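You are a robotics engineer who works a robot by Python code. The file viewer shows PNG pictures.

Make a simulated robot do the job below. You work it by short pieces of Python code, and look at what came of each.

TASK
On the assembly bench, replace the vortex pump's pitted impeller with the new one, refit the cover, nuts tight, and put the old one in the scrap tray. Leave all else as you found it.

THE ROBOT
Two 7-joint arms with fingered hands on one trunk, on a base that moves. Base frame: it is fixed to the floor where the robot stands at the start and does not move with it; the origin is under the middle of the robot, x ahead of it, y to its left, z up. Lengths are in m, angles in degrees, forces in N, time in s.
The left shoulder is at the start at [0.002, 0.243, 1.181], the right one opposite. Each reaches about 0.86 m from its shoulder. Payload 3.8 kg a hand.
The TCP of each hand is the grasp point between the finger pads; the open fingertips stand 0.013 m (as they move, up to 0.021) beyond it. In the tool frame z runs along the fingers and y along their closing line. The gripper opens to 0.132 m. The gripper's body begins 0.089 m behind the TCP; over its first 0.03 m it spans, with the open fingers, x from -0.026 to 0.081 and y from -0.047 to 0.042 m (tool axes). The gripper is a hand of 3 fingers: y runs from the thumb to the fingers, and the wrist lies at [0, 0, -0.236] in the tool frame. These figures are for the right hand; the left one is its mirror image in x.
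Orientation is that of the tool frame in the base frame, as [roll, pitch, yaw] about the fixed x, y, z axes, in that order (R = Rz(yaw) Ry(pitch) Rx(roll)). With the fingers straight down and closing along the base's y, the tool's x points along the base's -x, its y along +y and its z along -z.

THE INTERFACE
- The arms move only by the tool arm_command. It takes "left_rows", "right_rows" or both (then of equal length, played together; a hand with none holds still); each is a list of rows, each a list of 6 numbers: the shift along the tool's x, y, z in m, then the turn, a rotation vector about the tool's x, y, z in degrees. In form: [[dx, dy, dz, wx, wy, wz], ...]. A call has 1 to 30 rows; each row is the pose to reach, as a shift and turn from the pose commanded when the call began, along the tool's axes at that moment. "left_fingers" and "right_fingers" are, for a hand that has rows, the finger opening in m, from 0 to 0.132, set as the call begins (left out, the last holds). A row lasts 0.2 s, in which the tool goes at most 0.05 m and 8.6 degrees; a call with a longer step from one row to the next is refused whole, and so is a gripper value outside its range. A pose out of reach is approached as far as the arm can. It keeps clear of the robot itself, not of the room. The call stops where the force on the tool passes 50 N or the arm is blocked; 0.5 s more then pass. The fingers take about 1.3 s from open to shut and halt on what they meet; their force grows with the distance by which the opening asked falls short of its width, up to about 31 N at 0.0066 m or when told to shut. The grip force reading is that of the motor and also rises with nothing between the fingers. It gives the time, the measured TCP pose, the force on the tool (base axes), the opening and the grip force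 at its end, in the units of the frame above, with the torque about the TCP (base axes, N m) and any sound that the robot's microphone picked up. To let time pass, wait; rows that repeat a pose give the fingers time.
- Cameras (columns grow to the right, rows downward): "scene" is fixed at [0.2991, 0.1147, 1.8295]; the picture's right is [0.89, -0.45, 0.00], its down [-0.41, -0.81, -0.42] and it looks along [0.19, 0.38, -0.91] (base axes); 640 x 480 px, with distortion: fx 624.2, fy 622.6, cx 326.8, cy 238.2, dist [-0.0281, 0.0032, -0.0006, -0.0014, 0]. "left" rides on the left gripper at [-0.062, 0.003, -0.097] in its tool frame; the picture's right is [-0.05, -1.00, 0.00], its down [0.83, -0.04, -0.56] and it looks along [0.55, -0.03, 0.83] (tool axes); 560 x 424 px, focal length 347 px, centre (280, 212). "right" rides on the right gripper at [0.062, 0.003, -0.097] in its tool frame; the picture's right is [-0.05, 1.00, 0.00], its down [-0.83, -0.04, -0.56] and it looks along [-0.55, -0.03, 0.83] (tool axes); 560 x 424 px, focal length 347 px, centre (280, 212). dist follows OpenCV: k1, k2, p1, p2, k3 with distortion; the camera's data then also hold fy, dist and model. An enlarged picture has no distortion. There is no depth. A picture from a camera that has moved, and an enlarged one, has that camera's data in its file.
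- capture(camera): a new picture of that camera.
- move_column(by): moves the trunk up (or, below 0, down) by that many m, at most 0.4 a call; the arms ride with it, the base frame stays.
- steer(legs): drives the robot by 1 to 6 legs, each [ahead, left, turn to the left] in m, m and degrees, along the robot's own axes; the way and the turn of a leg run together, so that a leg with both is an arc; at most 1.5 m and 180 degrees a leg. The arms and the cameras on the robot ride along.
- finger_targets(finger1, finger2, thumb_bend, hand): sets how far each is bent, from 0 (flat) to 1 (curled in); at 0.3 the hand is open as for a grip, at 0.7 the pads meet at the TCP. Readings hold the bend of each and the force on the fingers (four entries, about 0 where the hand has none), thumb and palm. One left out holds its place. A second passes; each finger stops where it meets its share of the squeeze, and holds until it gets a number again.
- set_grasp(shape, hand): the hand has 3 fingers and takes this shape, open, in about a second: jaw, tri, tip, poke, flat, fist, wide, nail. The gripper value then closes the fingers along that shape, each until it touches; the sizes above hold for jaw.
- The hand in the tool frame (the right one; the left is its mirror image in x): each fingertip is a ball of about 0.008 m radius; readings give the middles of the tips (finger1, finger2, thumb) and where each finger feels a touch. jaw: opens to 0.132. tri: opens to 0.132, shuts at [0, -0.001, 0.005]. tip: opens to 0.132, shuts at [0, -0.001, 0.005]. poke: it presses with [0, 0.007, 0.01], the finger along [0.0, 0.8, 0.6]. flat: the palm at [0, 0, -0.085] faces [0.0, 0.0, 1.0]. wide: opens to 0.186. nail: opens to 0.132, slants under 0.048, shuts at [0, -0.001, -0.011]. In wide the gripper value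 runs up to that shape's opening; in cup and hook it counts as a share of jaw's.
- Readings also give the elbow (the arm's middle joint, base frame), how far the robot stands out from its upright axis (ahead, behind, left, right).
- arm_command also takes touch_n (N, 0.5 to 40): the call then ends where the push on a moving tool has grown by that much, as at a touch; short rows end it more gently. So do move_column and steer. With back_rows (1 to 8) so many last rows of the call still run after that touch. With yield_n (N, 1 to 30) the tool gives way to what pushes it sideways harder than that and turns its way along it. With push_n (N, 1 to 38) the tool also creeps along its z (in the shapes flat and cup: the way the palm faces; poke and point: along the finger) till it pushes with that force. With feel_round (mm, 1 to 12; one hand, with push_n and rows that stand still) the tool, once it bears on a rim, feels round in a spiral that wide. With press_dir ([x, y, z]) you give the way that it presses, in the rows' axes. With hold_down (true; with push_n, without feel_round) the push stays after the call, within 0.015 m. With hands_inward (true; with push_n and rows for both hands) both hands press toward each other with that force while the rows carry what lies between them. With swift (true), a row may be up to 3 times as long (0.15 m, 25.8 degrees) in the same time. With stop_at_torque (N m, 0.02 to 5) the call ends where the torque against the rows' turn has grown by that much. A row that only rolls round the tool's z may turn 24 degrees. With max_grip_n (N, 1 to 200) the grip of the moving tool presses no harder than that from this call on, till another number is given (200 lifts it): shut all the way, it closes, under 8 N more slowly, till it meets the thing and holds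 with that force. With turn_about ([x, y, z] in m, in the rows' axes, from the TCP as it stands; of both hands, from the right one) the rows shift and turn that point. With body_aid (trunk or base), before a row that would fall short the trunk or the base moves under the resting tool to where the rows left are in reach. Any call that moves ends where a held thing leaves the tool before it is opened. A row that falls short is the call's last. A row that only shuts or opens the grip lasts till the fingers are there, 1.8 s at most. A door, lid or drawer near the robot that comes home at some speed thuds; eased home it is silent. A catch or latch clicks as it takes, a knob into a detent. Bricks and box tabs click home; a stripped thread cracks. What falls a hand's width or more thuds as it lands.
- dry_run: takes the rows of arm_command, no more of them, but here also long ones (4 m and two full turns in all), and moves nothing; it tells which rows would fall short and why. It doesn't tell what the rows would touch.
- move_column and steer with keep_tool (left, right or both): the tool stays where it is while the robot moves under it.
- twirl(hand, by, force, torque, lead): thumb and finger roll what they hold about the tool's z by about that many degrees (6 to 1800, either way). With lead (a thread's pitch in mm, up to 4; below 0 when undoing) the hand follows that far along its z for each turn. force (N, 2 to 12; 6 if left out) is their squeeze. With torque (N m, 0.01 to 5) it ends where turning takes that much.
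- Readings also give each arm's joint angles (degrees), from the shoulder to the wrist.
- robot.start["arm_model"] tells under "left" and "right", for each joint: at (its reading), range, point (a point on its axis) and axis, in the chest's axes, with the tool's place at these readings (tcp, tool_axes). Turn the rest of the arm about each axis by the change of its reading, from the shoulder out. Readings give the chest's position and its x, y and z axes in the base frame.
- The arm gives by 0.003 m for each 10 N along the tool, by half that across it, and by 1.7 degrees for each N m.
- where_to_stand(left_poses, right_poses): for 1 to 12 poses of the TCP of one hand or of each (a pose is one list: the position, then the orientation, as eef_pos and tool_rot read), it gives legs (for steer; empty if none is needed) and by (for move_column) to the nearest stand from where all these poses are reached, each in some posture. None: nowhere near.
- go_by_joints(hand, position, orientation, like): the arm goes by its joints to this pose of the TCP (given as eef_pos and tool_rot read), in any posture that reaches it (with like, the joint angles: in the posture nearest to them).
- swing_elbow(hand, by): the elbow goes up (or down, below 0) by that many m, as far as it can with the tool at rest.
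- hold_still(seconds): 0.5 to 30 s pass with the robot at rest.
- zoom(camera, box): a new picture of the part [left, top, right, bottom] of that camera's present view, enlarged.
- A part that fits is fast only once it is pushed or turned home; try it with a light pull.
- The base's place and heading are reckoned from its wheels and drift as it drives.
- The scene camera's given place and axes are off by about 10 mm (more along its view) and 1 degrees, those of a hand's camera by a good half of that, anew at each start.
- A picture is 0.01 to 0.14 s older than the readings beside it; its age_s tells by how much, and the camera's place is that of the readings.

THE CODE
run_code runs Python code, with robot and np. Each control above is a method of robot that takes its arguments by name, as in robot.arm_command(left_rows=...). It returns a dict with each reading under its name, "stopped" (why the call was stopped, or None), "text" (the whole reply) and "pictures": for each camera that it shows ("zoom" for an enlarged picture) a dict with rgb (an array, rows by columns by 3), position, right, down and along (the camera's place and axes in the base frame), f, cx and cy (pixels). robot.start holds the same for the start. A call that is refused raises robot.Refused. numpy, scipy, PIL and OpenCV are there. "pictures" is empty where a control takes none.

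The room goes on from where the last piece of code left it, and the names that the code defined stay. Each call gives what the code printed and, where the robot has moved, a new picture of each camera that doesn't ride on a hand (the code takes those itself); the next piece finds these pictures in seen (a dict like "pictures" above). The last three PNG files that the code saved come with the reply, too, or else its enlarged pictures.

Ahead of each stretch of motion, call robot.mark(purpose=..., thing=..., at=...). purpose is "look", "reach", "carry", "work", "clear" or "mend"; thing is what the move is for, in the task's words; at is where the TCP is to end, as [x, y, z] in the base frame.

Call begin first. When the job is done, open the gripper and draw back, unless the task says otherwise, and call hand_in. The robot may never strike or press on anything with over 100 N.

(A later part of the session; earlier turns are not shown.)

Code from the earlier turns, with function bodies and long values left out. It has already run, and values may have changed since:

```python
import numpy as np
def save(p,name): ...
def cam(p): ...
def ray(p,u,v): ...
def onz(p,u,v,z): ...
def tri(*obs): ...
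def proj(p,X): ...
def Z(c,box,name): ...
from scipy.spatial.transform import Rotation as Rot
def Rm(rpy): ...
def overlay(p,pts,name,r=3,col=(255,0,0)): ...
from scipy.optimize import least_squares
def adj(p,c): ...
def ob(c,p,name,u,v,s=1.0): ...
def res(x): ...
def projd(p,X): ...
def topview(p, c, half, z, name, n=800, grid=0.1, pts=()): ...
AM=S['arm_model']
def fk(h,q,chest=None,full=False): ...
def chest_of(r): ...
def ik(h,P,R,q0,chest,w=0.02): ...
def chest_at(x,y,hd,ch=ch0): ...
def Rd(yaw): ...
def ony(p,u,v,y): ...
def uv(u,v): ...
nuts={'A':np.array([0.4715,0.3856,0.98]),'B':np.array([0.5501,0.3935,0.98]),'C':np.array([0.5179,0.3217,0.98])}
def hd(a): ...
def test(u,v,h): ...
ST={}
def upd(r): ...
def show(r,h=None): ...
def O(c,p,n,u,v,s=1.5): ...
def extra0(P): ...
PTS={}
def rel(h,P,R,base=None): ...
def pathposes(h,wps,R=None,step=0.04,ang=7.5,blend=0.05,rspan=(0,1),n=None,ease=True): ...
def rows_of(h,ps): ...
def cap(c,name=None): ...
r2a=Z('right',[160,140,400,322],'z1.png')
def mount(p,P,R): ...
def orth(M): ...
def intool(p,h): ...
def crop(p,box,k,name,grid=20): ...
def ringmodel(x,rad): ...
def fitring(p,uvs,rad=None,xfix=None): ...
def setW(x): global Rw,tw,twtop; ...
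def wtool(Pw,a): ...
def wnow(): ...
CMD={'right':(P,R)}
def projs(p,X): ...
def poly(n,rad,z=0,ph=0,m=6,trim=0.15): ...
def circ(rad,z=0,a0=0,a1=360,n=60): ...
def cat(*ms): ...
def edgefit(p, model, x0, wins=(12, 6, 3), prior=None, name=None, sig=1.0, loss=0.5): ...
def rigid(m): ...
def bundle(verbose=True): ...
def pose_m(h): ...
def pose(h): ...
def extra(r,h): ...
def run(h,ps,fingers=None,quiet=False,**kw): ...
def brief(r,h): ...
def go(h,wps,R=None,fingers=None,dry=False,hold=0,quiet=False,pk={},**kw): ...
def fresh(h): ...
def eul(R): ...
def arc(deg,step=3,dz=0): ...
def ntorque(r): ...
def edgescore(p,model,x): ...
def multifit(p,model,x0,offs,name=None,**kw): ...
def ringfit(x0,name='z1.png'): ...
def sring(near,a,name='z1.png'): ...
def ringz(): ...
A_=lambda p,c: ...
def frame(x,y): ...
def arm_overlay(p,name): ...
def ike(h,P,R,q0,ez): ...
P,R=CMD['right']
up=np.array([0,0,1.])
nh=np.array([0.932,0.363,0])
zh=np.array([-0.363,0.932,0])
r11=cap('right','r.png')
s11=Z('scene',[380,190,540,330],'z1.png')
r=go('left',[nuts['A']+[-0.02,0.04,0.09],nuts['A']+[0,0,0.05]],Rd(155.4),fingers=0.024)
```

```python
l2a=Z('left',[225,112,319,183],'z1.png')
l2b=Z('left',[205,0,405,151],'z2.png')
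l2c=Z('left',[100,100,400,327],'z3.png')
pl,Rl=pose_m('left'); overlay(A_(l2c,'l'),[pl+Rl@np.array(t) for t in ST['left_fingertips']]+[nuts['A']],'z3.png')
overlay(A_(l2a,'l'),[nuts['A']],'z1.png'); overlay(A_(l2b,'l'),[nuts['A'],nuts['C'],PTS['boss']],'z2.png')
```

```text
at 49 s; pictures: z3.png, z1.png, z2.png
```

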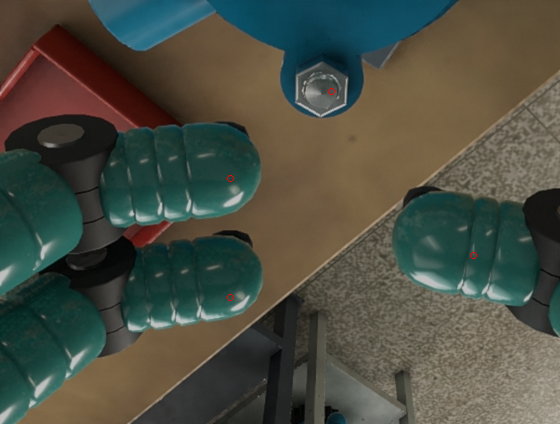

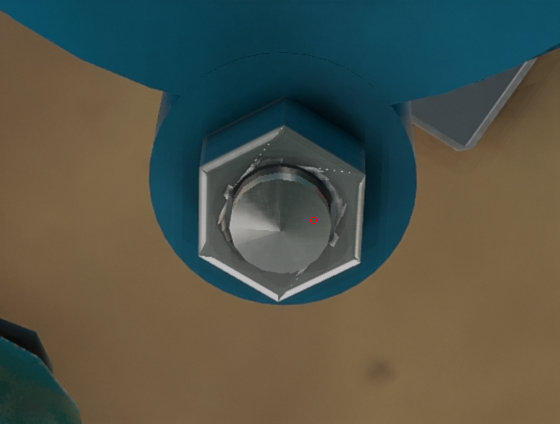

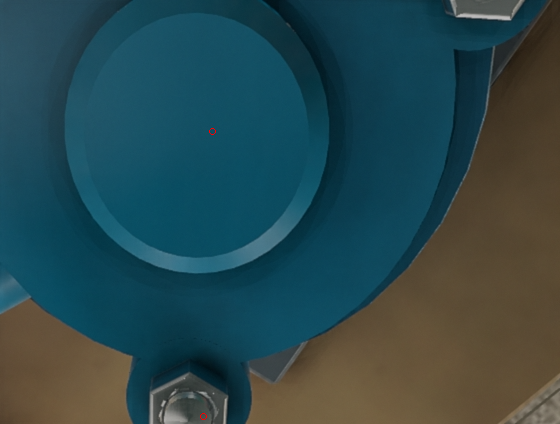

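```python
O('l',l2a,'nA',282,214.5,2); O('l',l2b,'boss',196.5,137,2); O('l',l2a,'cl',465,151,4)
bundle(verbose=['nA','nB','nC','boss','cl'])
overlay(A_(l2c,'l'),[pl+Rl@np.array(t) for t in ST['left_fingertips']]+[PTS['nA']],'z3.png')
print([proj(intool(l2c,'left'),np.array(t)).round() for t in ST['left_fingertips']])
print([proj(intool(r2a,'right'),np.array(t)).round() for t in [[0.0116,0.0227,-0.0113],[-0.0121,0.0222,-0.0105],[0.0004,-0.0233,-0.012]]])
o,d=ray(intool(l2a,'left'),282,214.5); print('nut in tool',o+d*(pl[2]-nuts['A'][2]-o[2])/d[2],'by fit',Rl.T@(PTS['nA']-pl), fresh('left')[0])
```

```text
cost 11.766968869717832 n 65
{'s': array([ 0.0032,  0.0038,  0.005 , -0.0236,  0.0048,  0.0005]), 'l': array([ 0.002 ,  0.0015, -0.0057,  0.0015, -0.0038, -0.0006]), 'r': array([ 0.0006, -0.0005, -0.0014, -0.0039,  0.0028,  0.0114]), 'o': array([0.0018, 0.0008, 0.0027])}
boss [0.5075 0.3573 1.016 ] [0.0011 0.0014 0.0028]
cl [0.3908 0.3764 0.8069] [0.0015 0.0018 0.004 ]
nA [0.4672 0.3753 1.0047] [0.0012 0.0014 0.0028]
nB [0.5428 0.3825 1.0047] [0.0011 0.0014 0.0028]
nC [0.5113 0.3135 1.0047] [0.0011 0.0011 0.0028]
[array([220., 161.]), array([222., 277.]), array([453., 236.])]
[array([453., 113.]), array([438., 256.]), array([100., 209.])]
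nut in tool [0.0018 0.0019 0.051 ] by fit [-0.0003  0.0029  0.0501] [0.4669 0.3736 1.0537]
at 49 s; pictures: z3.png
```

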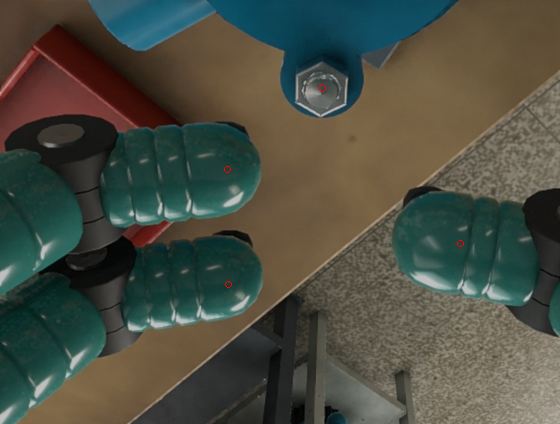

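```python
for n_ in 'ABC': nuts[n_]=PTS['n'+n_].copy()
ctr=(nuts['A']+nuts['B']+nuts['C'])/3
P,R=CMD['left']; Pt=P+R@np.array([0.0008,0.0005,0]); Pt[2]=1.012
r=go('left',[Pt],R,pk=dict(step=0.02))
l3=Z('left',[215,150,340,245],'z1.png')
r=go('left',[Pt+[0,0,-0.016]],R,touch_n=2,pk=dict(step=0.003,ease=False)); print(r['left_fingertips'],r.get('left_touch'))
l4=Z('left',[195,140,365,270],'z2.png')
```

```text
stopped: None | t 51.0
 pos [0.4645, 0.3754, 1.011] rot [180.0, 0.0, 155.2] F [0.3, -0.4, 0.3] T [0.0, 0.03, -0.02] w 0.0228 gf 0.0 ff [0.0, 0.0, 0.1, 0.1, 0.0, 0.1] q [-45.1, 146.0, 54.6, 117.0, -61.0, 62.3, -83.4]
stopped: None | t 52.6
 pos [0.4646, 0.3764, 0.9969] rot [-180.0, 0.1, 155.3] F [0.4, 0.1, 0.7] T [-0.01, 0.01, -0.01] w 0.0228 gf 0.1 ff [0.0, 0.0, 0.0, 0.0, 0.0, 0.0] q [-46.4, 146.7, 53.5, 117.7, -62.6, 59.8, -82.6]
[[-0.0112, 0.0204, -0.011], [0.0116, 0.0192, -0.0113], [0.0002, -0.021, -0.0121]] None
at 53 s; pictures: scene, z1.png, z2.png
```

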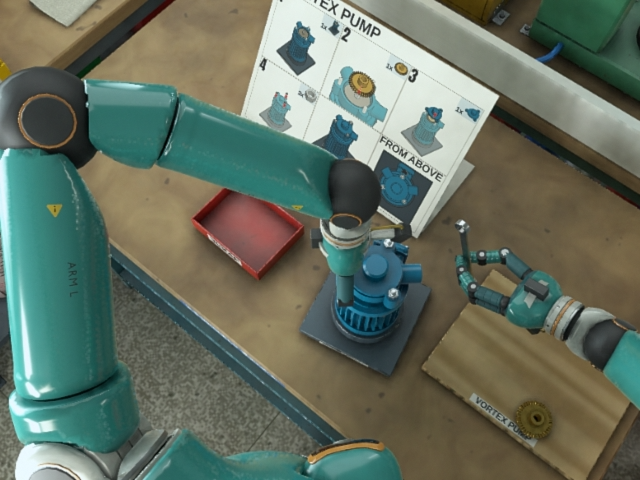

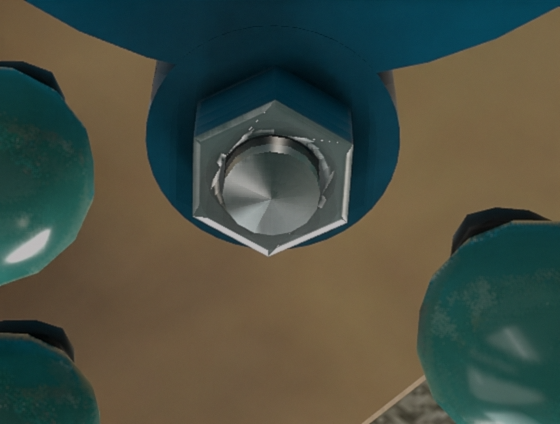

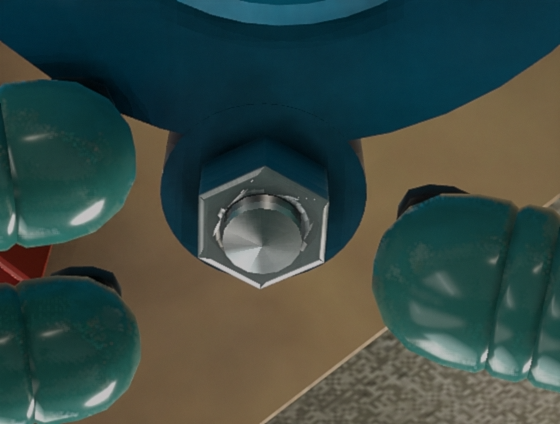

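```python
def fithex(p,h,uvs,rad=0.0075,level=True):
    q=intool(p,h); a=np.radians(60*np.arange(6)); V=np.stack([rad*np.cos(a),rad*np.sin(a),0*a],1); best=None
    for sg in(1,-1):
      for y0 in np.radians([0,120,240]):
        def f(x):
            X=x[:3]+V[::sg]@Rot.from_rotvec(x[3:]).as_matrix().T
            return np.concatenate([proj(q,A)-u for A,u in zip(X,uvs) if u is not None]+[x[3:5]*(300 if level else 1)])
        s=least_squares(f,[0,0,0,0,0,y0],x_scale=0.001)
        if best is None or s.cost<best.cost: best=s
    print('hex',best.x[:3],np.degrees(best.x[3:]).round(1),'rms',np.sqrt(np.mean(best.fun**2)).round(2)); return best.x
fithex(l4,'left',np.array([(264,166),(329,202),(325,262),(261,290),(198,257),(200,197)]))
fithex(l3,'left',np.array([(275,100),(354,145),(348,219),(269,256),(193,217),(195,139)]))
fithex(l2a,'left',np.array([(284,125),(365,174),(360,263),(279,302),(199,255),(201,167)]))
print(pose_m('left')[0],fresh('left')[0])
```

```text
hex [-0.0006 -0.0001 -0.0064] [ -0.   -0.  179.3] rms 0.71
hex [ 0.0008 -0.0003  0.0093] [ -0.    0.  179.2] rms 0.96
hex [0.0019 0.0019 0.0512] [  0.   -0.  179.6] rms 0.47
[0.4646 0.3764 0.9969] [0.4643 0.3767 0.9973]
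at 53 s; pictures: none, as the robot has not moved
```

```python
robot.mark(purpose='work',thing='nut',at=list(map(float,nuts['A']+[0,0,0.002])))
r=upd(robot.twirl(hand='left',by=-90,force=10,lead=-1.25)); print('\n'.join(l for l in r['text'].split('\n') if not l.startswith('right')))
l5=Z('left',[195,140,365,270],'z2.png')
```

```text
time: 64.4
left_eef_pos: [0.4648, 0.3701, 1.0007]
left_tool_rot: [-179.9, 0.5, 171.7]
left_wrist_force: [-2.2, -4.4, -0.5]
left_mean force: [-1.03, -3.54, -0.08]
left_ft_torque: [0.08, 0.0, -0.01]
left_grip_width: 0.0
left_grasp_force: 10.0
left_shape: nail
left_bend: [0.78, 0.78, 0.88]
left_finger forces: [0.0, 0.0, 0.1, 0.0, 7.8, 0.0]
left_fingertips: [[-0.0119, 0.0012, -0.0131], [0.012, 0.001, -0.0135], [0.0003, -0.0084, -0.012]]
left_touch: [-, -, [0.001, -0.002, -0.0069]]
left_joint angles: [-48.2, 146.1, 56.8, 118.0, -63.8, 61.3, -64.3]
left_elbow: [0.226, 0.5002, 1.3656]
trunk travel left (down, up): [-0.482, 0.0]
robot x, y, heading: [0.2227, 0.0298, 23.2]
stands out: [0.561, 0.28, 0.502, 0.374]
chest position: [0.207, 0.0265, 1.1831]
chest axes: [[0.9107, 0.3951, -0.1205], [-0.398, 0.9174, 0.0004], [0.1106, 0.0476, 0.9927]]
stops so far: 1
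fingers rolled: -41.0
strokes: 1
stopped: the grip shut on nothing
at 64 s; pictures: scene, z2.png
```

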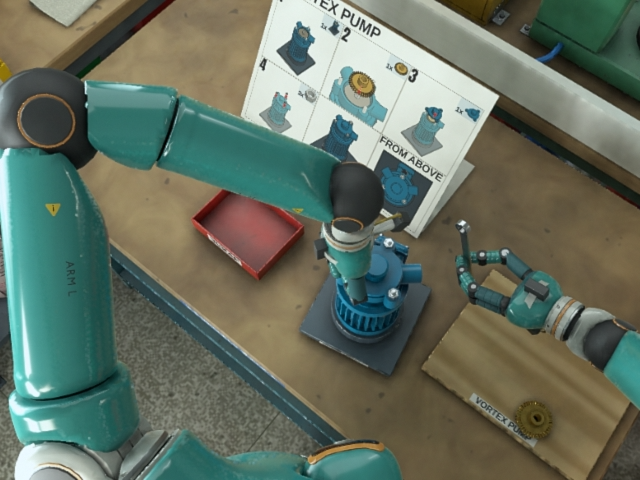

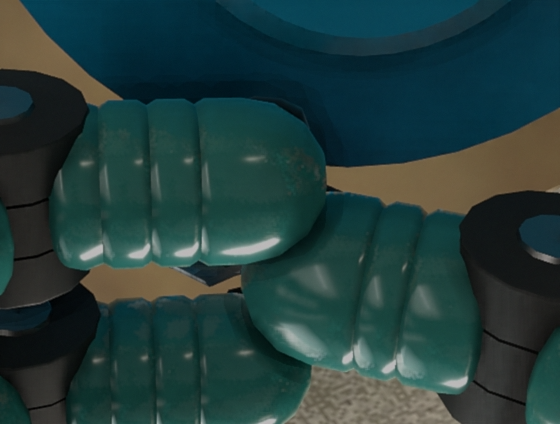

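```python
CMD['left']=None
robot.mark(purpose='mend',thing='nut',at=list(map(float,nuts['A']+[0,0,0.012])))
P,R=pose_m('left')
r=run('left',[(P,R),(P+[0,0,0.002],R),(P+[0,0.002,0.008],R),(P+[0,0.005,0.016],R)],fingers=0.03)
l5=Z('left',[205,120,355,234],'z2.png')
```

```text
stopped: None | t 67.4
 pos [0.4665, 0.3779, 1.017] rot [-179.9, 0.6, 171.7] F [0.3, 0.7, 0.8] T [-0.02, 0.02, 0.01] w 0.0311 gf 0.1 ff [0.0, 0.1, 0.0, 0.0, 0.0, 0.0] q [-46.5, 144.7, 57.2, 116.9, -62.0, 63.9, -66.5]
at 67 s; pictures: scene, z2.png
```

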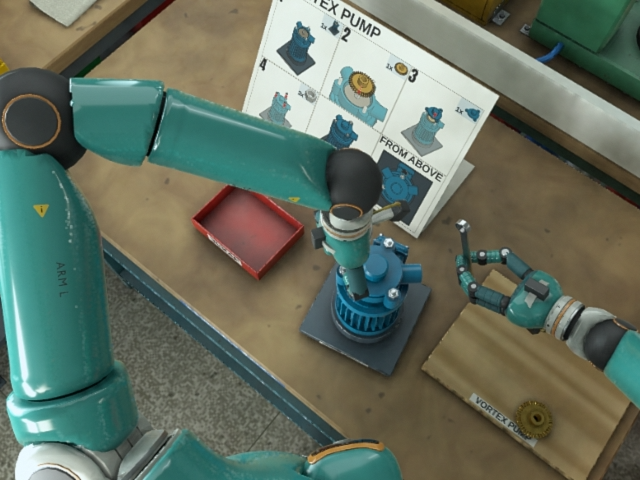

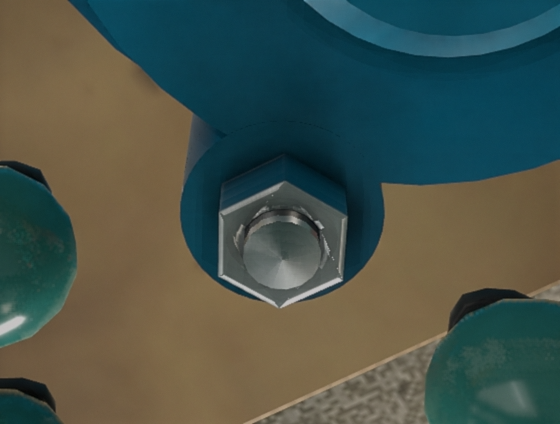

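```python
import time
r12=cap('right'); s12=Z('scene',[420,200,520,320],'z1.png'); r12a=Z('right',[240,330,340,410],'z2.png'); r12b=Z('right',[200,0,340,130],'z3.png')
Pr,Rr=CMD['right']
ring_w,e=tri((A_(s11,'s'),328,124),(A_(r11,'r'),291,374)); print('ring in tool',pose_m('right')[1].T@(ring_w-pose_m('right')[0]),e)
def tilted(yaw,t): return Rd(yaw)@Rot.from_euler('x',t,degrees=True).as_matrix()
Rdn=tilted(-47,28); print('wrist lean',-Rdn[:,2],'y',Rdn[:,1])
Pdn=np.array([0.789,0.108,0.826]); Pab=Pdn+[0,0,0.06]
q0=np.array(ST['right_joint angles'])
for qq in([95,35,-100,85,110,-50,-150],[95,35,-100,85,-70,50,30]):
    for ez in(1.2,1.24):
        print(ez,'above',*ike('right',Pab,Rdn,qq,ez+0.03)); print(ez,'down ',*ike('right',Pdn,Rdn,qq,ez))
```

```text
ring in tool [-0.097  -0.0009  0.0014] [np.float64(0.000315184696803726), np.float64(0.00031518469680396943)]
wrist lean [-0.3433 -0.3202  0.8829] y [-0.6457 -0.6022 -0.4695]
1.2 above [  93.   58. -101.  103.   66.  -45. -121.] 0.0 [ 0.658 -0.23   1.23 ] v=-0.477
1.2 down  [  89.   53. -105.   98.   58.  -39. -116.] 0.0 [ 0.662 -0.213  1.2  ] v=-0.463
1.24 above [ 103.   55. -115.  103.   68.  -36. -115.] 0.0 [ 0.655 -0.204  1.27 ] v=-0.453
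1.24 down  [  99.   50. -120.   98.   58.  -30. -106.] 0.0 [ 0.661 -0.18   1.24 ] v=-0.434
1.2 above [  93.   58. -101.  103. -114.   45.   59.] 0.0 [ 0.658 -0.23   1.23 ] v=-0.477
1.2 down  [  89.   53. -105.   98. -122.   39.   64.] 0.0 [ 0.662 -0.213  1.2  ] v=-0.463
1.24 above [ 103.   55. -115.  103. -112.   36.   65.] 0.0 [ 0.655 -0.204  1.27 ] v=-0.453
1.24 down  [  99.   50. -120.   98. -122.   30.   74.] 0.0 [ 0.661 -0.18   1.24 ] v=-0.434
at 67 s; pictures: z1.png, z2.png, z3.png
```

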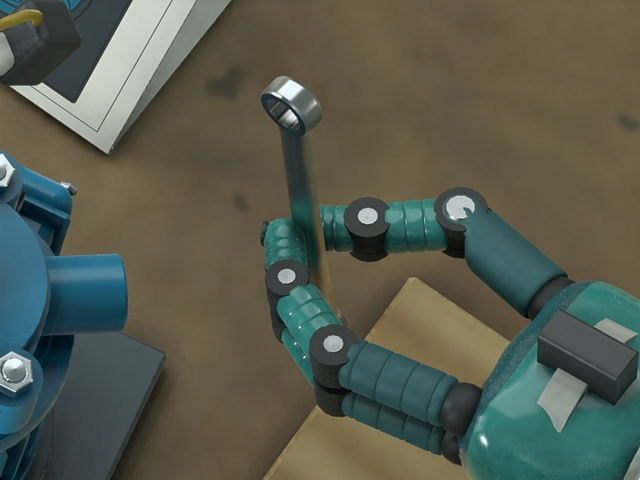

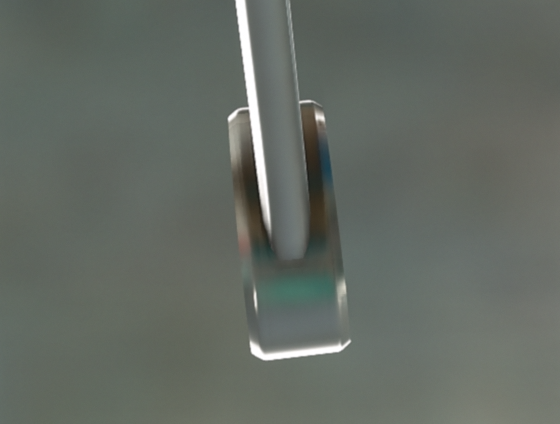

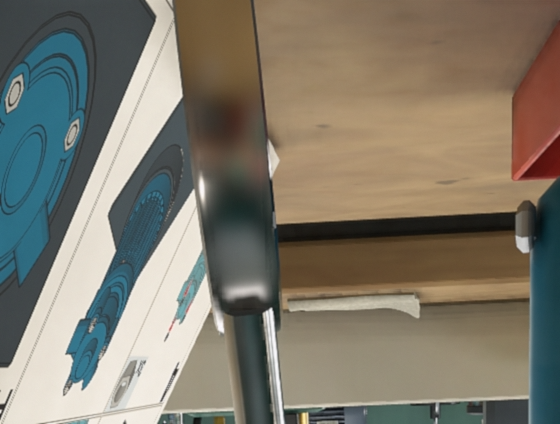

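```python
Rdn=tilted(-47,24)@Rot.from_euler('y',3.6,degrees=True).as_matrix()
print('ring z',(Rdn@np.array([-0.097,0,0.0124]))[2],'open end z',(Rdn@np.array([0.055,0,0.022]))[2])
Pdn=np.array([0.7915,0.1095,0.826]); Pab=Pdn+[0,0,0.05]
qt,e,el,_=ike('right',Pab,Rdn,[95,35,-100,85,110,-50,-150],1.25); print(qt,e,el)
for t in np.linspace(0,1,9):
    P,R,pts=fk('right',q0+(qt-q0)*t,chest_of(ST),True)
    print(round(t,2),P.round(3),'elbow',pts[3].round(3),'ring',(P+R@np.array([-0.108,0,0])).round(3),'open',(P+R@np.array([0.07,0,0.02])).round(3),'cam',(P+R@np.array([0.085,0,-0.097])).round(3))
```

```text
ring z -0.016869723934288518 open end z -0.016903431591507895
[  99.   53. -109.   99.   71.  -44. -120.] 0.0 [ 0.659 -0.193  1.25 ]
0.0 [0.653 0.321 0.94 ] elbow [ 0.656 -0.101  1.209] ring [0.639 0.352 1.043] open [0.656 0.319 0.868] cam [0.698 0.211 0.89 ]
0.12 [0.685 0.316 0.929] elbow [ 0.658 -0.113  1.215] ring [0.658 0.353 1.027] open [0.698 0.31  0.858] cam [0.726 0.2   0.89 ]
0.25 [0.714 0.303 0.917] elbow [ 0.66  -0.124  1.22 ] ring [0.675 0.349 1.007] open [0.737 0.291 0.849] cam [0.751 0.182 0.893]
0.38 [0.739 0.283 0.906] elbow [ 0.661 -0.136  1.225] ring [0.692 0.34  0.984] open [0.771 0.263 0.843] cam [0.772 0.159 0.899]
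0.5 [0.761 0.257 0.895] elbow [ 0.662 -0.148  1.229] ring [0.706 0.325 0.959] open [0.799 0.229 0.84 ] cam [0.789 0.132 0.908]
0.62 [0.777 0.226 0.886] elbow [ 0.662 -0.16   1.234] ring [0.717 0.302 0.933] open [0.82 0.19 0.84] cam [0.802 0.104 0.919]
0.75 [0.787 0.19  0.878] elbow [ 0.662 -0.172  1.239] ring [0.723 0.272 0.908] open [0.834 0.147 0.843] cam [0.809 0.075 0.933]
0.88 [0.791 0.15  0.874] elbow [ 0.661 -0.184  1.244] ring [0.724 0.234 0.886] open [0.842 0.104 0.849] cam [0.813 0.048 0.949]
1.0 [0.79  0.108 0.874] elbow [ 0.659 -0.196  1.248] ring [0.719 0.189 0.869] open [0.843 0.061 0.859] cam [0.814 0.022 0.967]
at 67 s; pictures: none, as the robot has not moved
```

```python
robot.mark(purpose='carry',thing='wrench',at=list(map(float,Pdn)))
r=upd(robot.go_by_joints(hand='right',position=list(map(float,Pab)),orientation=list(map(float,eul(Rdn))),like=list(map(float,qt)))); brief(r,'right'); print(r['right_elbow'],r.get('right_touch'))
CMD['right']=None
if r['stopped'] is None:
    r=go('right',[Pdn+[0,0,0.012]],Rdn,pk=dict(step=0.02)); print(r['right_elbow'])
if r['stopped'] is None:
    r=go('right',[Pdn+[0,0,-0.008]],Rdn,touch_n=2,pk=dict(step=0.003,ease=False)); print(r['right_elbow'],r.get('right_touch'))
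r13=cap('right','r.png'); s13=Z('scene',[500,290,640,420],'z1.png')
```

```text
Traceback (most recent call last):
  File "code66", line 3, in <module>
    r=upd(robot.go_by_joints(hand='right',position=list(map(float,Pab)),orientation=list(map(float,eul(Rdn))),like=list(map(float,qt)))); brief(r,'right'); print(r['right_elbow'],r.get('right_touch'))
          ~~~~~~~~~~~~~~~~~~^^^^^^^^^^^^^^^^^^^^^^^^^^^^^^^^^^^^^^^^^^^^^^^^^^^^^^^^^^^^^^^^^^^^^^^^^^^^^^^^^^^^^^^^^^^^^^^^^^^^^^^^^^^
Refused: it found no way there; nothing moved
at 67 s; pictures: scene
```

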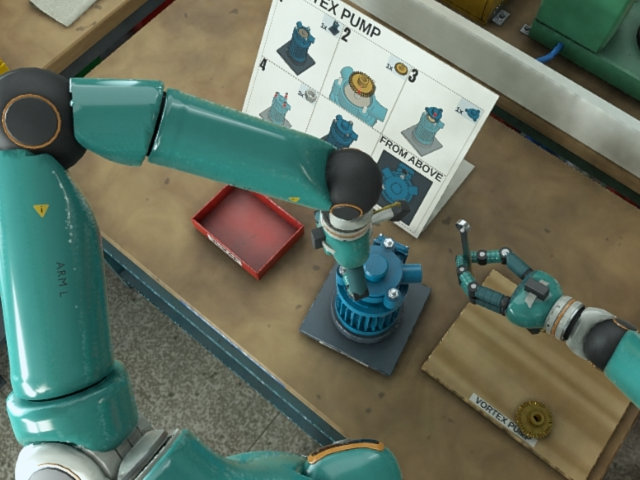

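```python
done=False
for dz in (0.10,0.14):
    Pab=Pdn+[0,0,dz]
    qt,e,el,_=ike('right',Pab,Rdn,[95,35,-100,85,110,-50,-150],1.2+dz*0.9); print(qt,e,el)
    try:
        r=upd(robot.go_by_joints(hand='right',position=list(map(float,Pab)),orientation=list(map(float,eul(Rdn))),like=list(map(float,qt)))); brief(r,'right'); print(r['right_elbow'],r.get('right_touch')); done=True; CMD['right']=None; break
    except robot.Refused as ex: print(ex)
r13=cap('right','r.png')
```

```text
[ 107.   55. -112.  101.   79.  -45. -123.] 0.0 [ 0.65  -0.198  1.29 ]
it found no way there; nothing moved
[ 115.   56. -116.  102.   86.  -44. -127.] 0.0 [ 0.638 -0.197  1.326]
it found no way there; nothing moved
at 67 s; pictures: scene, r.png
```

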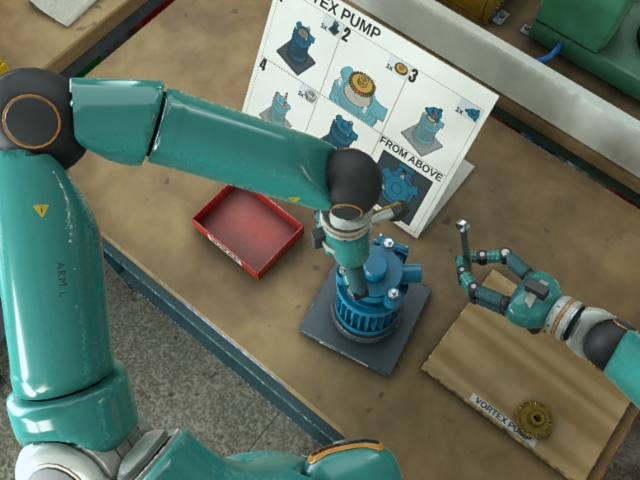

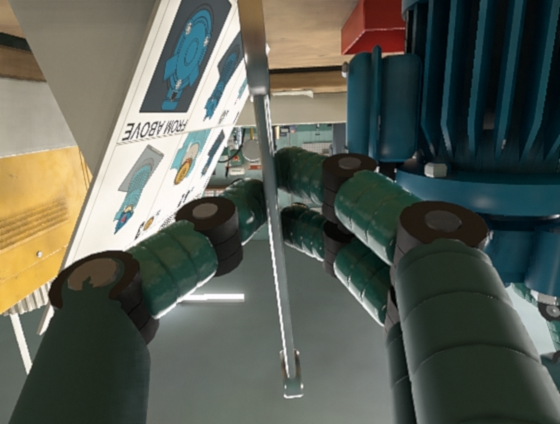

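```python
def simarm(h,ps,q=None,sub=6,lam=0.03,show_=True):
    ch=chest_of(ST); q=np.array(ST[h+'_joint angles'] if q is None else q,float); rg=np.array(AM[h]['range'],float)
    P0,R0=fk(h,q,ch); off=pose(h)[0]-P0; prev=pose(h); out=[]
    for P1,R1 in ps:
        rv=Rot.from_matrix(R1@prev[1].T).as_rotvec()
        for t in np.linspace(0,1,sub+1)[1:]:
            P=prev[0]+(P1-prev[0])*t-off; R=Rot.from_rotvec(rv*t).as_matrix()@prev[1]
            for it in range(2):
                p,r_=fk(h,q,ch); e=np.r_[P-p,0.3*Rot.from_matrix(R@r_.T).as_rotvec()]; J=np.zeros((6,7))
                for i in range(7):
                    dq=q.copy(); dq[i]+=0.01; p2,r2_=fk(h,dq,ch); J[:,i]=np.r_[p2-p,0.3*Rot.from_matrix(r2_@r_.T).as_rotvec()]/np.radians(0.01)
                q=np.clip(q+np.degrees(J.T@np.linalg.solve(J@J.T+lam**2*np.eye(6),e)),rg[:,0],rg[:,1])
        prev=(P1,R1); p,_,pts=fk(h,q,ch,True); out.append(q.copy())
        if show_: print(q.round(),'elbow',pts[3].round(3),'err',round(np.linalg.norm(p+off-P1),4))
    return out
Pab=Pdn+[0,0,0.04]
ps=pathposes('right',[[0.76,0.22,0.93],Pab],Rdn,step=0.035); simarm('right',ps); print(robot.dry_run(right_rows=rows_of('right',ps))['text'])
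qt=ike('right',Pab,Rdn,[95,35,-100,85,110,-50,-150],1.24)[0]
w=np.ones(14); w[0]=.45; w[-1]=.25; w[-2]=.65; ts=np.cumsum(w)/w.sum()
ps2=[]; e0=pose('right')[0]-fk('right',q0,chest_of(ST))[0]; e1=Pab-fk('right',qt,chest_of(ST))[0]
for t in ts:
    P,R=fk('right',q0+(qt-q0)*t,chest_of(ST)); ps2.append((P+e0*(1-t)+e1*t+[0,0,0.015*np.sin(np.pi*t)],orth(R)))
ps2[-1]=(Pab,Rdn); simarm('right',ps2); print(robot.dry_run(right_rows=rows_of('right',ps2))['text'])
```

```text
[  99.   35. -122.   79.   48.   37.  -49.] elbow [ 0.656 -0.103  1.22 ] err 0.0
[ 104.   36. -126.   80.   46.   35.  -47.] elbow [ 0.653 -0.103  1.244] err 0.0
[ 108.   37. -130.   80.   43.   33.  -45.] elbow [ 0.649 -0.101  1.266] err 0.0
[ 112.   36. -135.   81.   41.   32.  -43.] elbow [ 0.643 -0.097  1.286] err 0.0
[ 115.   35. -139.   81.   38.   30.  -42.] elbow [ 0.637 -0.091  1.303] err 0.0
[ 118.   34. -143.   82.   36.   28.  -41.] elbow [ 0.63  -0.085  1.317] err 0.0
[ 121.   33. -147.   84.   34.   25.  -41.] elbow [ 0.623 -0.078  1.329] err 0.0016
[ 123.   33. -147.   86.   29.   20.  -39.] elbow [ 0.618 -0.075  1.337] err 0.0206
[ 124.   32. -147.   90.   22.   14.  -34.] elbow [ 0.614 -0.071  1.343] err 0.0362
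[ 125.   30. -147.   93.   15.    9.  -28.] elbow [ 0.608 -0.061  1.349] err 0.0617
[ 127.   27. -147.   96.   10.    3.  -23.] elbow [ 0.597 -0.045  1.355] err 0.0996
[ 129.   25. -147.   99.    8.   -0.  -21.] elbow [ 0.587 -0.031  1.359] err 0.1285
[ 129.   24. -147.  100.   10.   -2.  -22.] elbow [ 0.583 -0.025  1.36 ] err 0.1392
every row is in reach
right fingertips at the last pose, as now bent (base frame): [[0.796, 0.099, 0.859], [0.78, 0.117, 0.857], [0.798, 0.118, 0.865]]
[  98.   35. -119.   79.   50.   35.  -52.] elbow [ 0.657 -0.105  1.212] err 0.0
[  98.   37. -118.   81.   51.   28.  -57.] elbow [ 0.658 -0.113  1.216] err 0.0
[  98.   39. -117.   83.   51.   21.  -61.] elbow [ 0.659 -0.122  1.22 ] err 0.0
[  99.   40. -116.   84.   51.   14.  -65.] elbow [ 0.66  -0.13   1.225] err 0.0
[  99.   42. -115.   86.   51.    7.  -68.] elbow [ 0.66  -0.136  1.23 ] err 0.0
[ 100.   43. -116.   88.   49.    2.  -69.] elbow [ 0.66  -0.139  1.238] err 0.0
[ 103.   43. -119.   89.   49.   -3.  -70.] elbow [ 0.658 -0.138  1.25 ] err 0.0
[ 106.   42. -124.   91.   49.   -6.  -70.] elbow [ 0.655 -0.132  1.266] err 0.0
[ 110.   41. -130.   92.   50.   -8.  -71.] elbow [ 0.649 -0.121  1.284] err 0.0
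[ 115.   38. -137.   93.   53.   -8.  -72.] elbow [ 0.64  -0.105  1.303] err 0.0
[ 119.   34. -145.   94.   56.   -7.  -73.] elbow [ 0.628 -0.082  1.321] err 0.0001
[ 124.   29. -147.   96.   61.   -5.  -76.] elbow [ 0.611 -0.056  1.337] err 0.0518
[ 126.   28. -147.   98.   72.   -6.  -88.] elbow [ 0.603 -0.047  1.346] err 0.0809
[ 122.   33. -147.   97.   79.  -14. -102.] elbow [ 0.622 -0.079  1.333] err 0.0084
every row is in reach
right fingertips at the last pose, as now bent (base frame): [[0.796, 0.099, 0.859], [0.78, 0.117, 0.857], [0.798, 0.118, 0.865]]
at 67 s; pictures: scene
```

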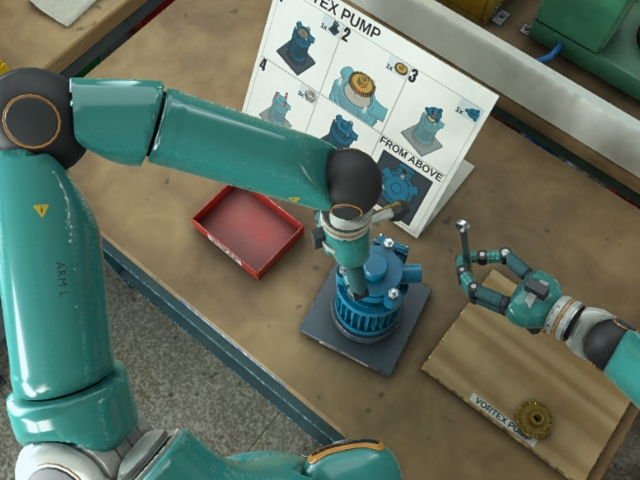

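```python
r=run('right',ps2); print(r['right_elbow'],r.get('right_touch'))
r13=cap('right','r.png')
```

```text
stopped: None | t 70.7
 pos [0.7885, 0.1105, 0.8626] rot [-156.4, -3.2, -48.1] F [0.9, -0.2, -1.6] T [-0.01, 0.02, 0.02] w 0.0 gf 15.0 ff [7.2, 7.1, 0.1, 0.0, 13.8, 0.0] q [120.4, 34.5, -146.1, 96.8, 80.3, -15.2, -105.0]
[0.6245, -0.0856, 1.3273] [[0.0103, 0.0007, 0.0054], [-0.0125, 0.0018, 0.0051], [0.0, -0.0033, 0.0034]]
at 71 s; pictures: scene, r.png
```

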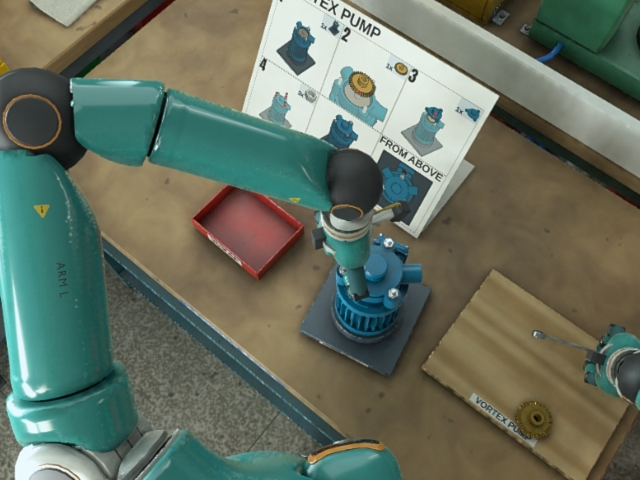

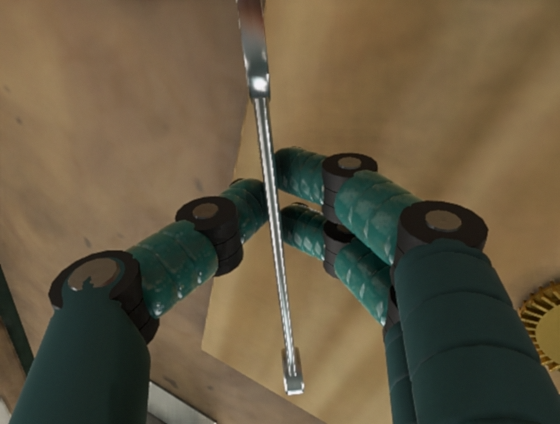

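```python
r=go('right',[Pdn+[0,0,0.011]],Rdn,pk=dict(step=0.015)); print(r['right_elbow'])
if r['stopped'] is None:
    r=go('right',[Pdn+[0,0,-0.008]],Rdn,touch_n=2,pk=dict(step=0.003,ease=False)); print(r['right_elbow'],r.get('right_touch'))
r13=cap('right','r.png'); s13=Z('scene',[500,290,640,420],'z1.png')
```

```text
stopped: None | t 71.8
 pos [0.7907, 0.1106, 0.8376] rot [-156.4, -3.2, -48.2] F [-0.5, 0.2, -1.1] T [0.02, -0.03, 0.0] w 0.0 gf 14.9 ff [7.2, 7.0, 0.1, 0.0, 13.8, 0.1] q [113.1, 37.8, -138.7, 95.1, 72.6, -21.2, -103.4]
[0.6439, -0.1079, 1.2931]
stopped: stopped in row 6 (right hand): the force on the tool changed by as much as was asked; the commanded pose now lies on the row's line, as far along as the tool got | t 73.5
 pos [0.7909, 0.1114, 0.8284] rot [-156.1, -3.0, -48.2] F [-0.4, 0.0, -0.9] T [0.01, -0.01, 0.01] w 0.0 gf 14.9 ff [7.1, 7.4, 0.0, 0.0, 14.1, 0.0] q [107.8, 41.2, -131.3, 94.1, 71.1, -26.6, -107.6]
[0.6522, -0.1306, 1.2709] [[0.0108, 0.001, 0.005], [-0.012, 0.0012, 0.0039], [-0.0005, -0.0024, 0.0039]]
at 73 s; pictures: scene, r.png, z1.png
```

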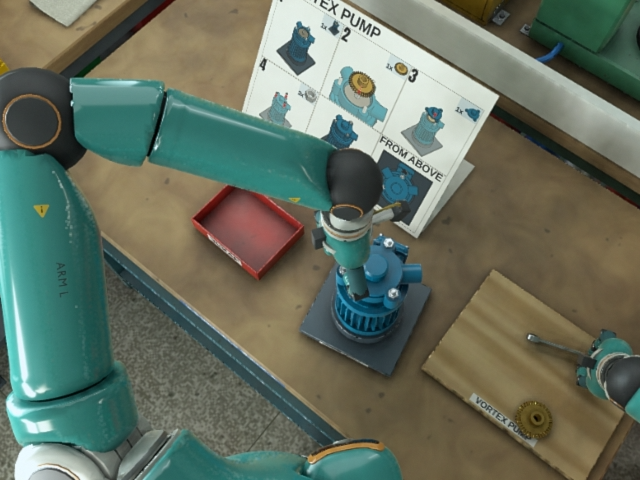

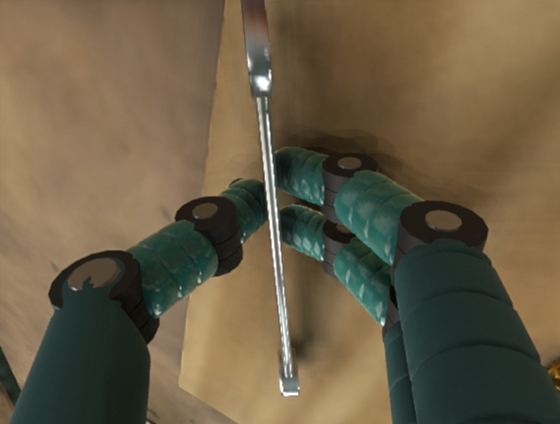

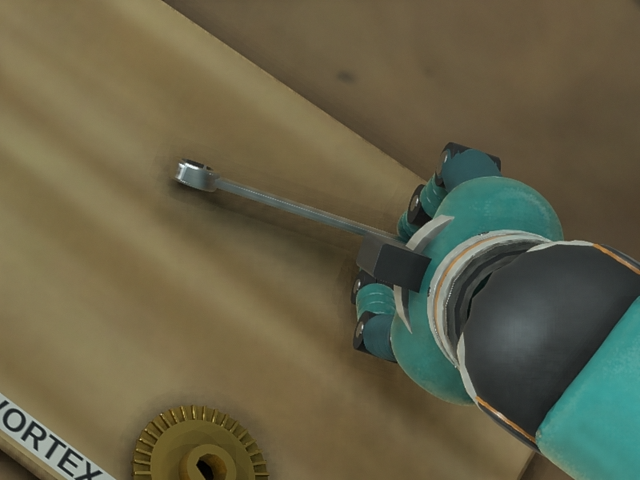

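```python
P,R=CMD['right']; side=hd(-137)
robot.mark(purpose='clear',thing='wrench',at=list(map(float,P+0.04*side+0.09*up)))
ps=[(P,R),(P,R),(P+0.002*side+0.001*up,R),(P+0.005*side+0.004*up,R),(P+0.008*side+0.009*up,R),(P+0.012*side+0.018*up,R),(P+0.02*side+0.04*up,R),(P+0.032*side+0.07*up,R),(P+0.04*side+0.09*up,R)]
r=run('right',ps,fingers=0.012); print(r['right_elbow'])
r13=cap('right','r.png'); s13=Z('scene',[500,290,640,420],'z1.png')
```

```text
stopped: None | t 77.1
 pos [0.7594, 0.0831, 0.9167] rot [-156.1, -3.3, -48.3] F [0.7, 0.8, -0.3] T [-0.01, -0.02, 0.02] w 0.0118 gf 0.0 ff [0.1, 0.0, 0.0, 0.0, 0.0, 0.0] q [115.0, 55.3, -124.3, 110.1, 73.5, -37.6, -112.2]
[0.6395, -0.1966, 1.325]
at 77 s; pictures: scene, r.png, z1.png
```

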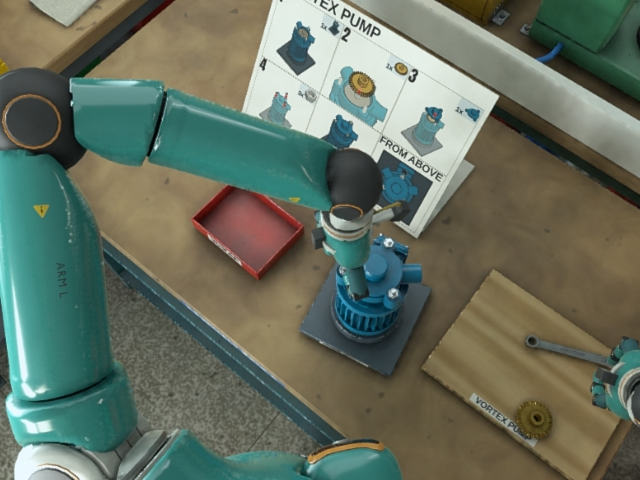

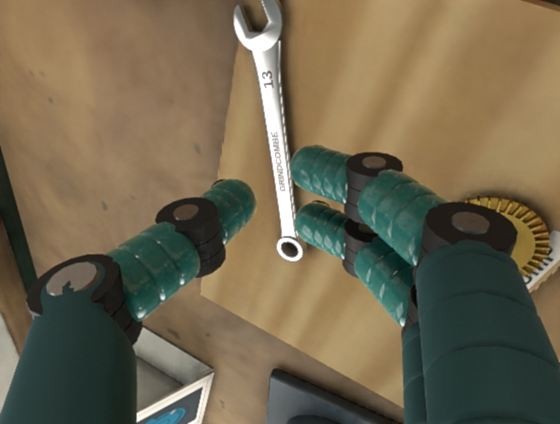

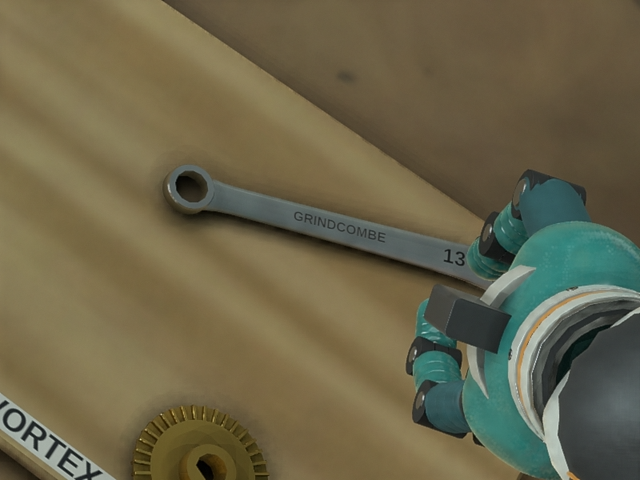

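```python
robot.mark(purpose='reach',thing='nut',at=list(map(float,nuts['A']+[0,0,0.006])))
r=upd(robot.set_grasp(shape='tip',hand='left')); brief(r,'left')
P,R=CMD['left']
x=fithex(l5,'left',np.array([(285,180),(346,216),(342,276),(280,307),(219,274),(220,213)]))
Pt=P+R@np.array([x[0],x[1]-0.002,0]); Pt[2]=1.021
Rt=Rd(171.5)
r=run('left',[(Pt,Rt)]*2,fingers=0.02); print(r['left_fingertips'])
l6=Z('left',[180,100,380,252],'z2.png'); s=Z('scene',[300,220,406,320],'z1.png')
```

```text
stopped: None | t 78.0
 pos [0.4652, 0.3757, 1.0179] rot [180.0, 0.6, 171.8] F [-0.9, 0.2, 0.1] T [0.0, -0.01, -0.01] w 0.1311 gf 0.1 ff [0.0, 0.0, 0.1, 0.1, 0.0, 0.0] q [-46.7, 144.9, 57.1, 116.8, -61.9, 63.8, -66.5]
hex [ 0.0022 -0.0021  0.0155] [ -0.    0.  178.7] rms 0.76
stopped: None | t 79.7
 pos [0.4637, 0.3741, 1.0226] rot [179.9, 0.1, 171.8] F [0.5, 0.3, -0.2] T [0.01, -0.01, 0.03] w 0.0419 gf 0.0 ff [0.0, 0.0, 0.0, 0.1, 0.0, 0.1] q [-45.8, 145.1, 57.3, 117.1, -61.2, 64.7, -66.1]
[[-0.0117, 0.023, 0.0047], [0.0121, 0.0245, 0.0055], [-0.0001, -0.0369, 0.0049]]
at 80 s; pictures: scene, z2.png, z1.png
```

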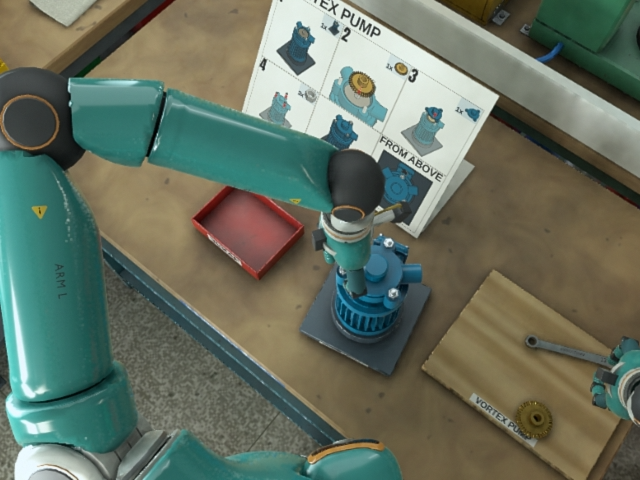

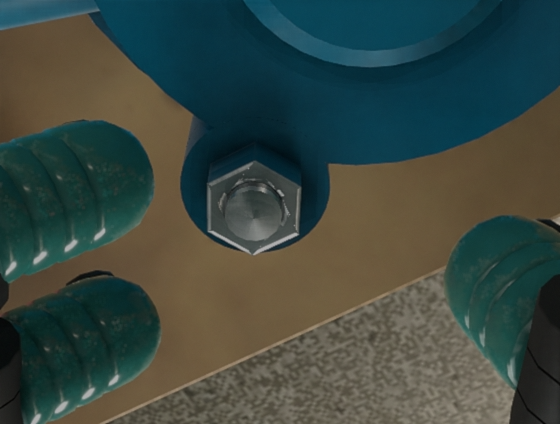

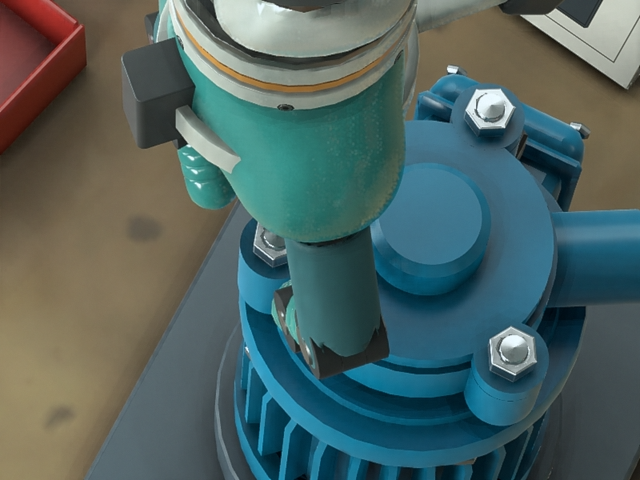

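```python
HEX=poly(6,0.0075,m=8,trim=0.2)
def nutfit(h,guess,yaws=(0,15,30,45),name='z1.png',zs=(0,),span=0.002):
    q0_=intool(cap(h),h); u,v=proj(q0_,guess)
    p=robot.zoom(camera=h,box=[u-47,v-35.5,u+47,v+35.5])['pictures']['zoom']; q=intool(p,h)
    offs=[np.array([a,b,c,0,0,np.radians(y)]) for a in(-span,0,span) for b in(-span,0,span) for c in zs for y in yaws]
    x,e=multifit(q,rigid(HEX),np.r_[guess,0,0,0],offs,wins=(14,7,3),prior=lambda x:np.r_[x[3:5]*2000,(x[2]-guess[2])*1500],name=name)
    print('nut in tool',x[:3],'yaw',round((np.degrees(x[5])+30)%60-30,1),'e',round(e,2)); return x
x=nutfit('left',np.array([0,0.002,0.019]),yaws=(0,))
l6=Z('left',[180,100,380,252],'z2.png')
```

```text
nut in tool [-0.0008  0.002   0.0185] yaw -0.7 e 0.01
at 80 s; pictures: z1.png, z2.png
```

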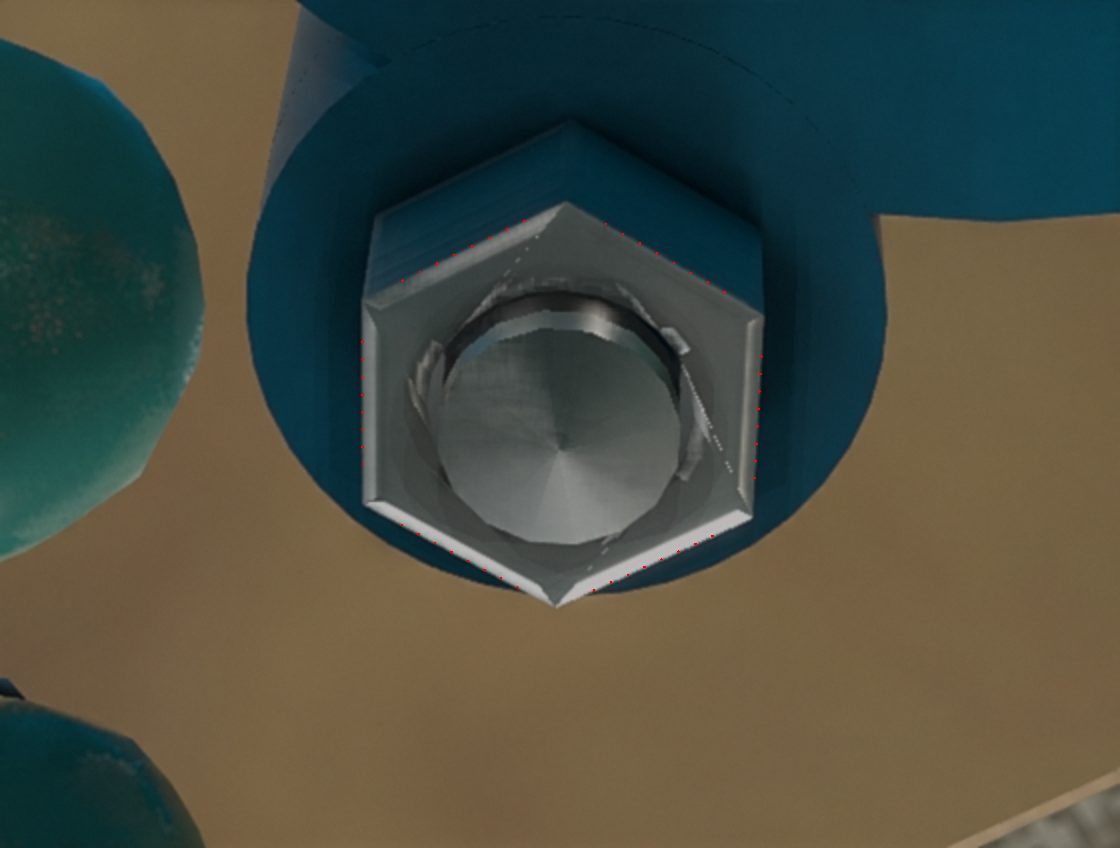

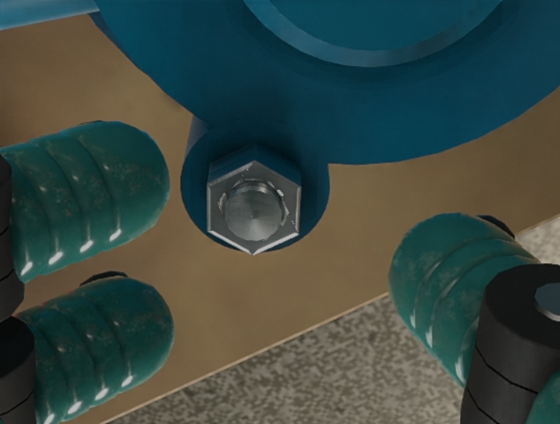

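```python
P,R=CMD['left']; Pt=P+R@np.array([-0.0006,0,0])
r=go('left',[Pt+[0,0,-0.016]],R,touch_n=1.5,fingers=0.014,pk=dict(step=0.003,ease=False)); print(r['left_fingertips'],r.get('left_touch'),CMD['left'][0])
x=nutfit('left',np.array([0,0.002,0.0185-(P[2]-CMD['left'][0][2])]),yaws=(0,))
```

```text
stopped: stopped in row 5 (left hand): the force on the tool changed by as much as was asked; the commanded pose now lies on the row's line, as far along as the tool got | t 81.5
 pos [0.4643, 0.3722, 1.0145] rot [179.9, 0.1, 171.8] F [0.3, -0.5, -0.1] T [0.02, 0.02, -0.03] w 0.014 gf 0.0 ff [0.0, 0.0, 0.1, 0.0, 0.1, 0.0] q [-46.5, 145.7, 56.7, 117.4, -62.0, 63.3, -65.6]
[[-0.0122, 0.0152, 0.0054], [0.0121, 0.0153, 0.0047], [-0.0004, -0.0157, 0.004]] None [0.4623 0.3713 1.0144]
nut in tool [-0.0003  0.0027  0.0101] yaw -0.7 e 0.03
at 81 s; pictures: scene, z1.png
```

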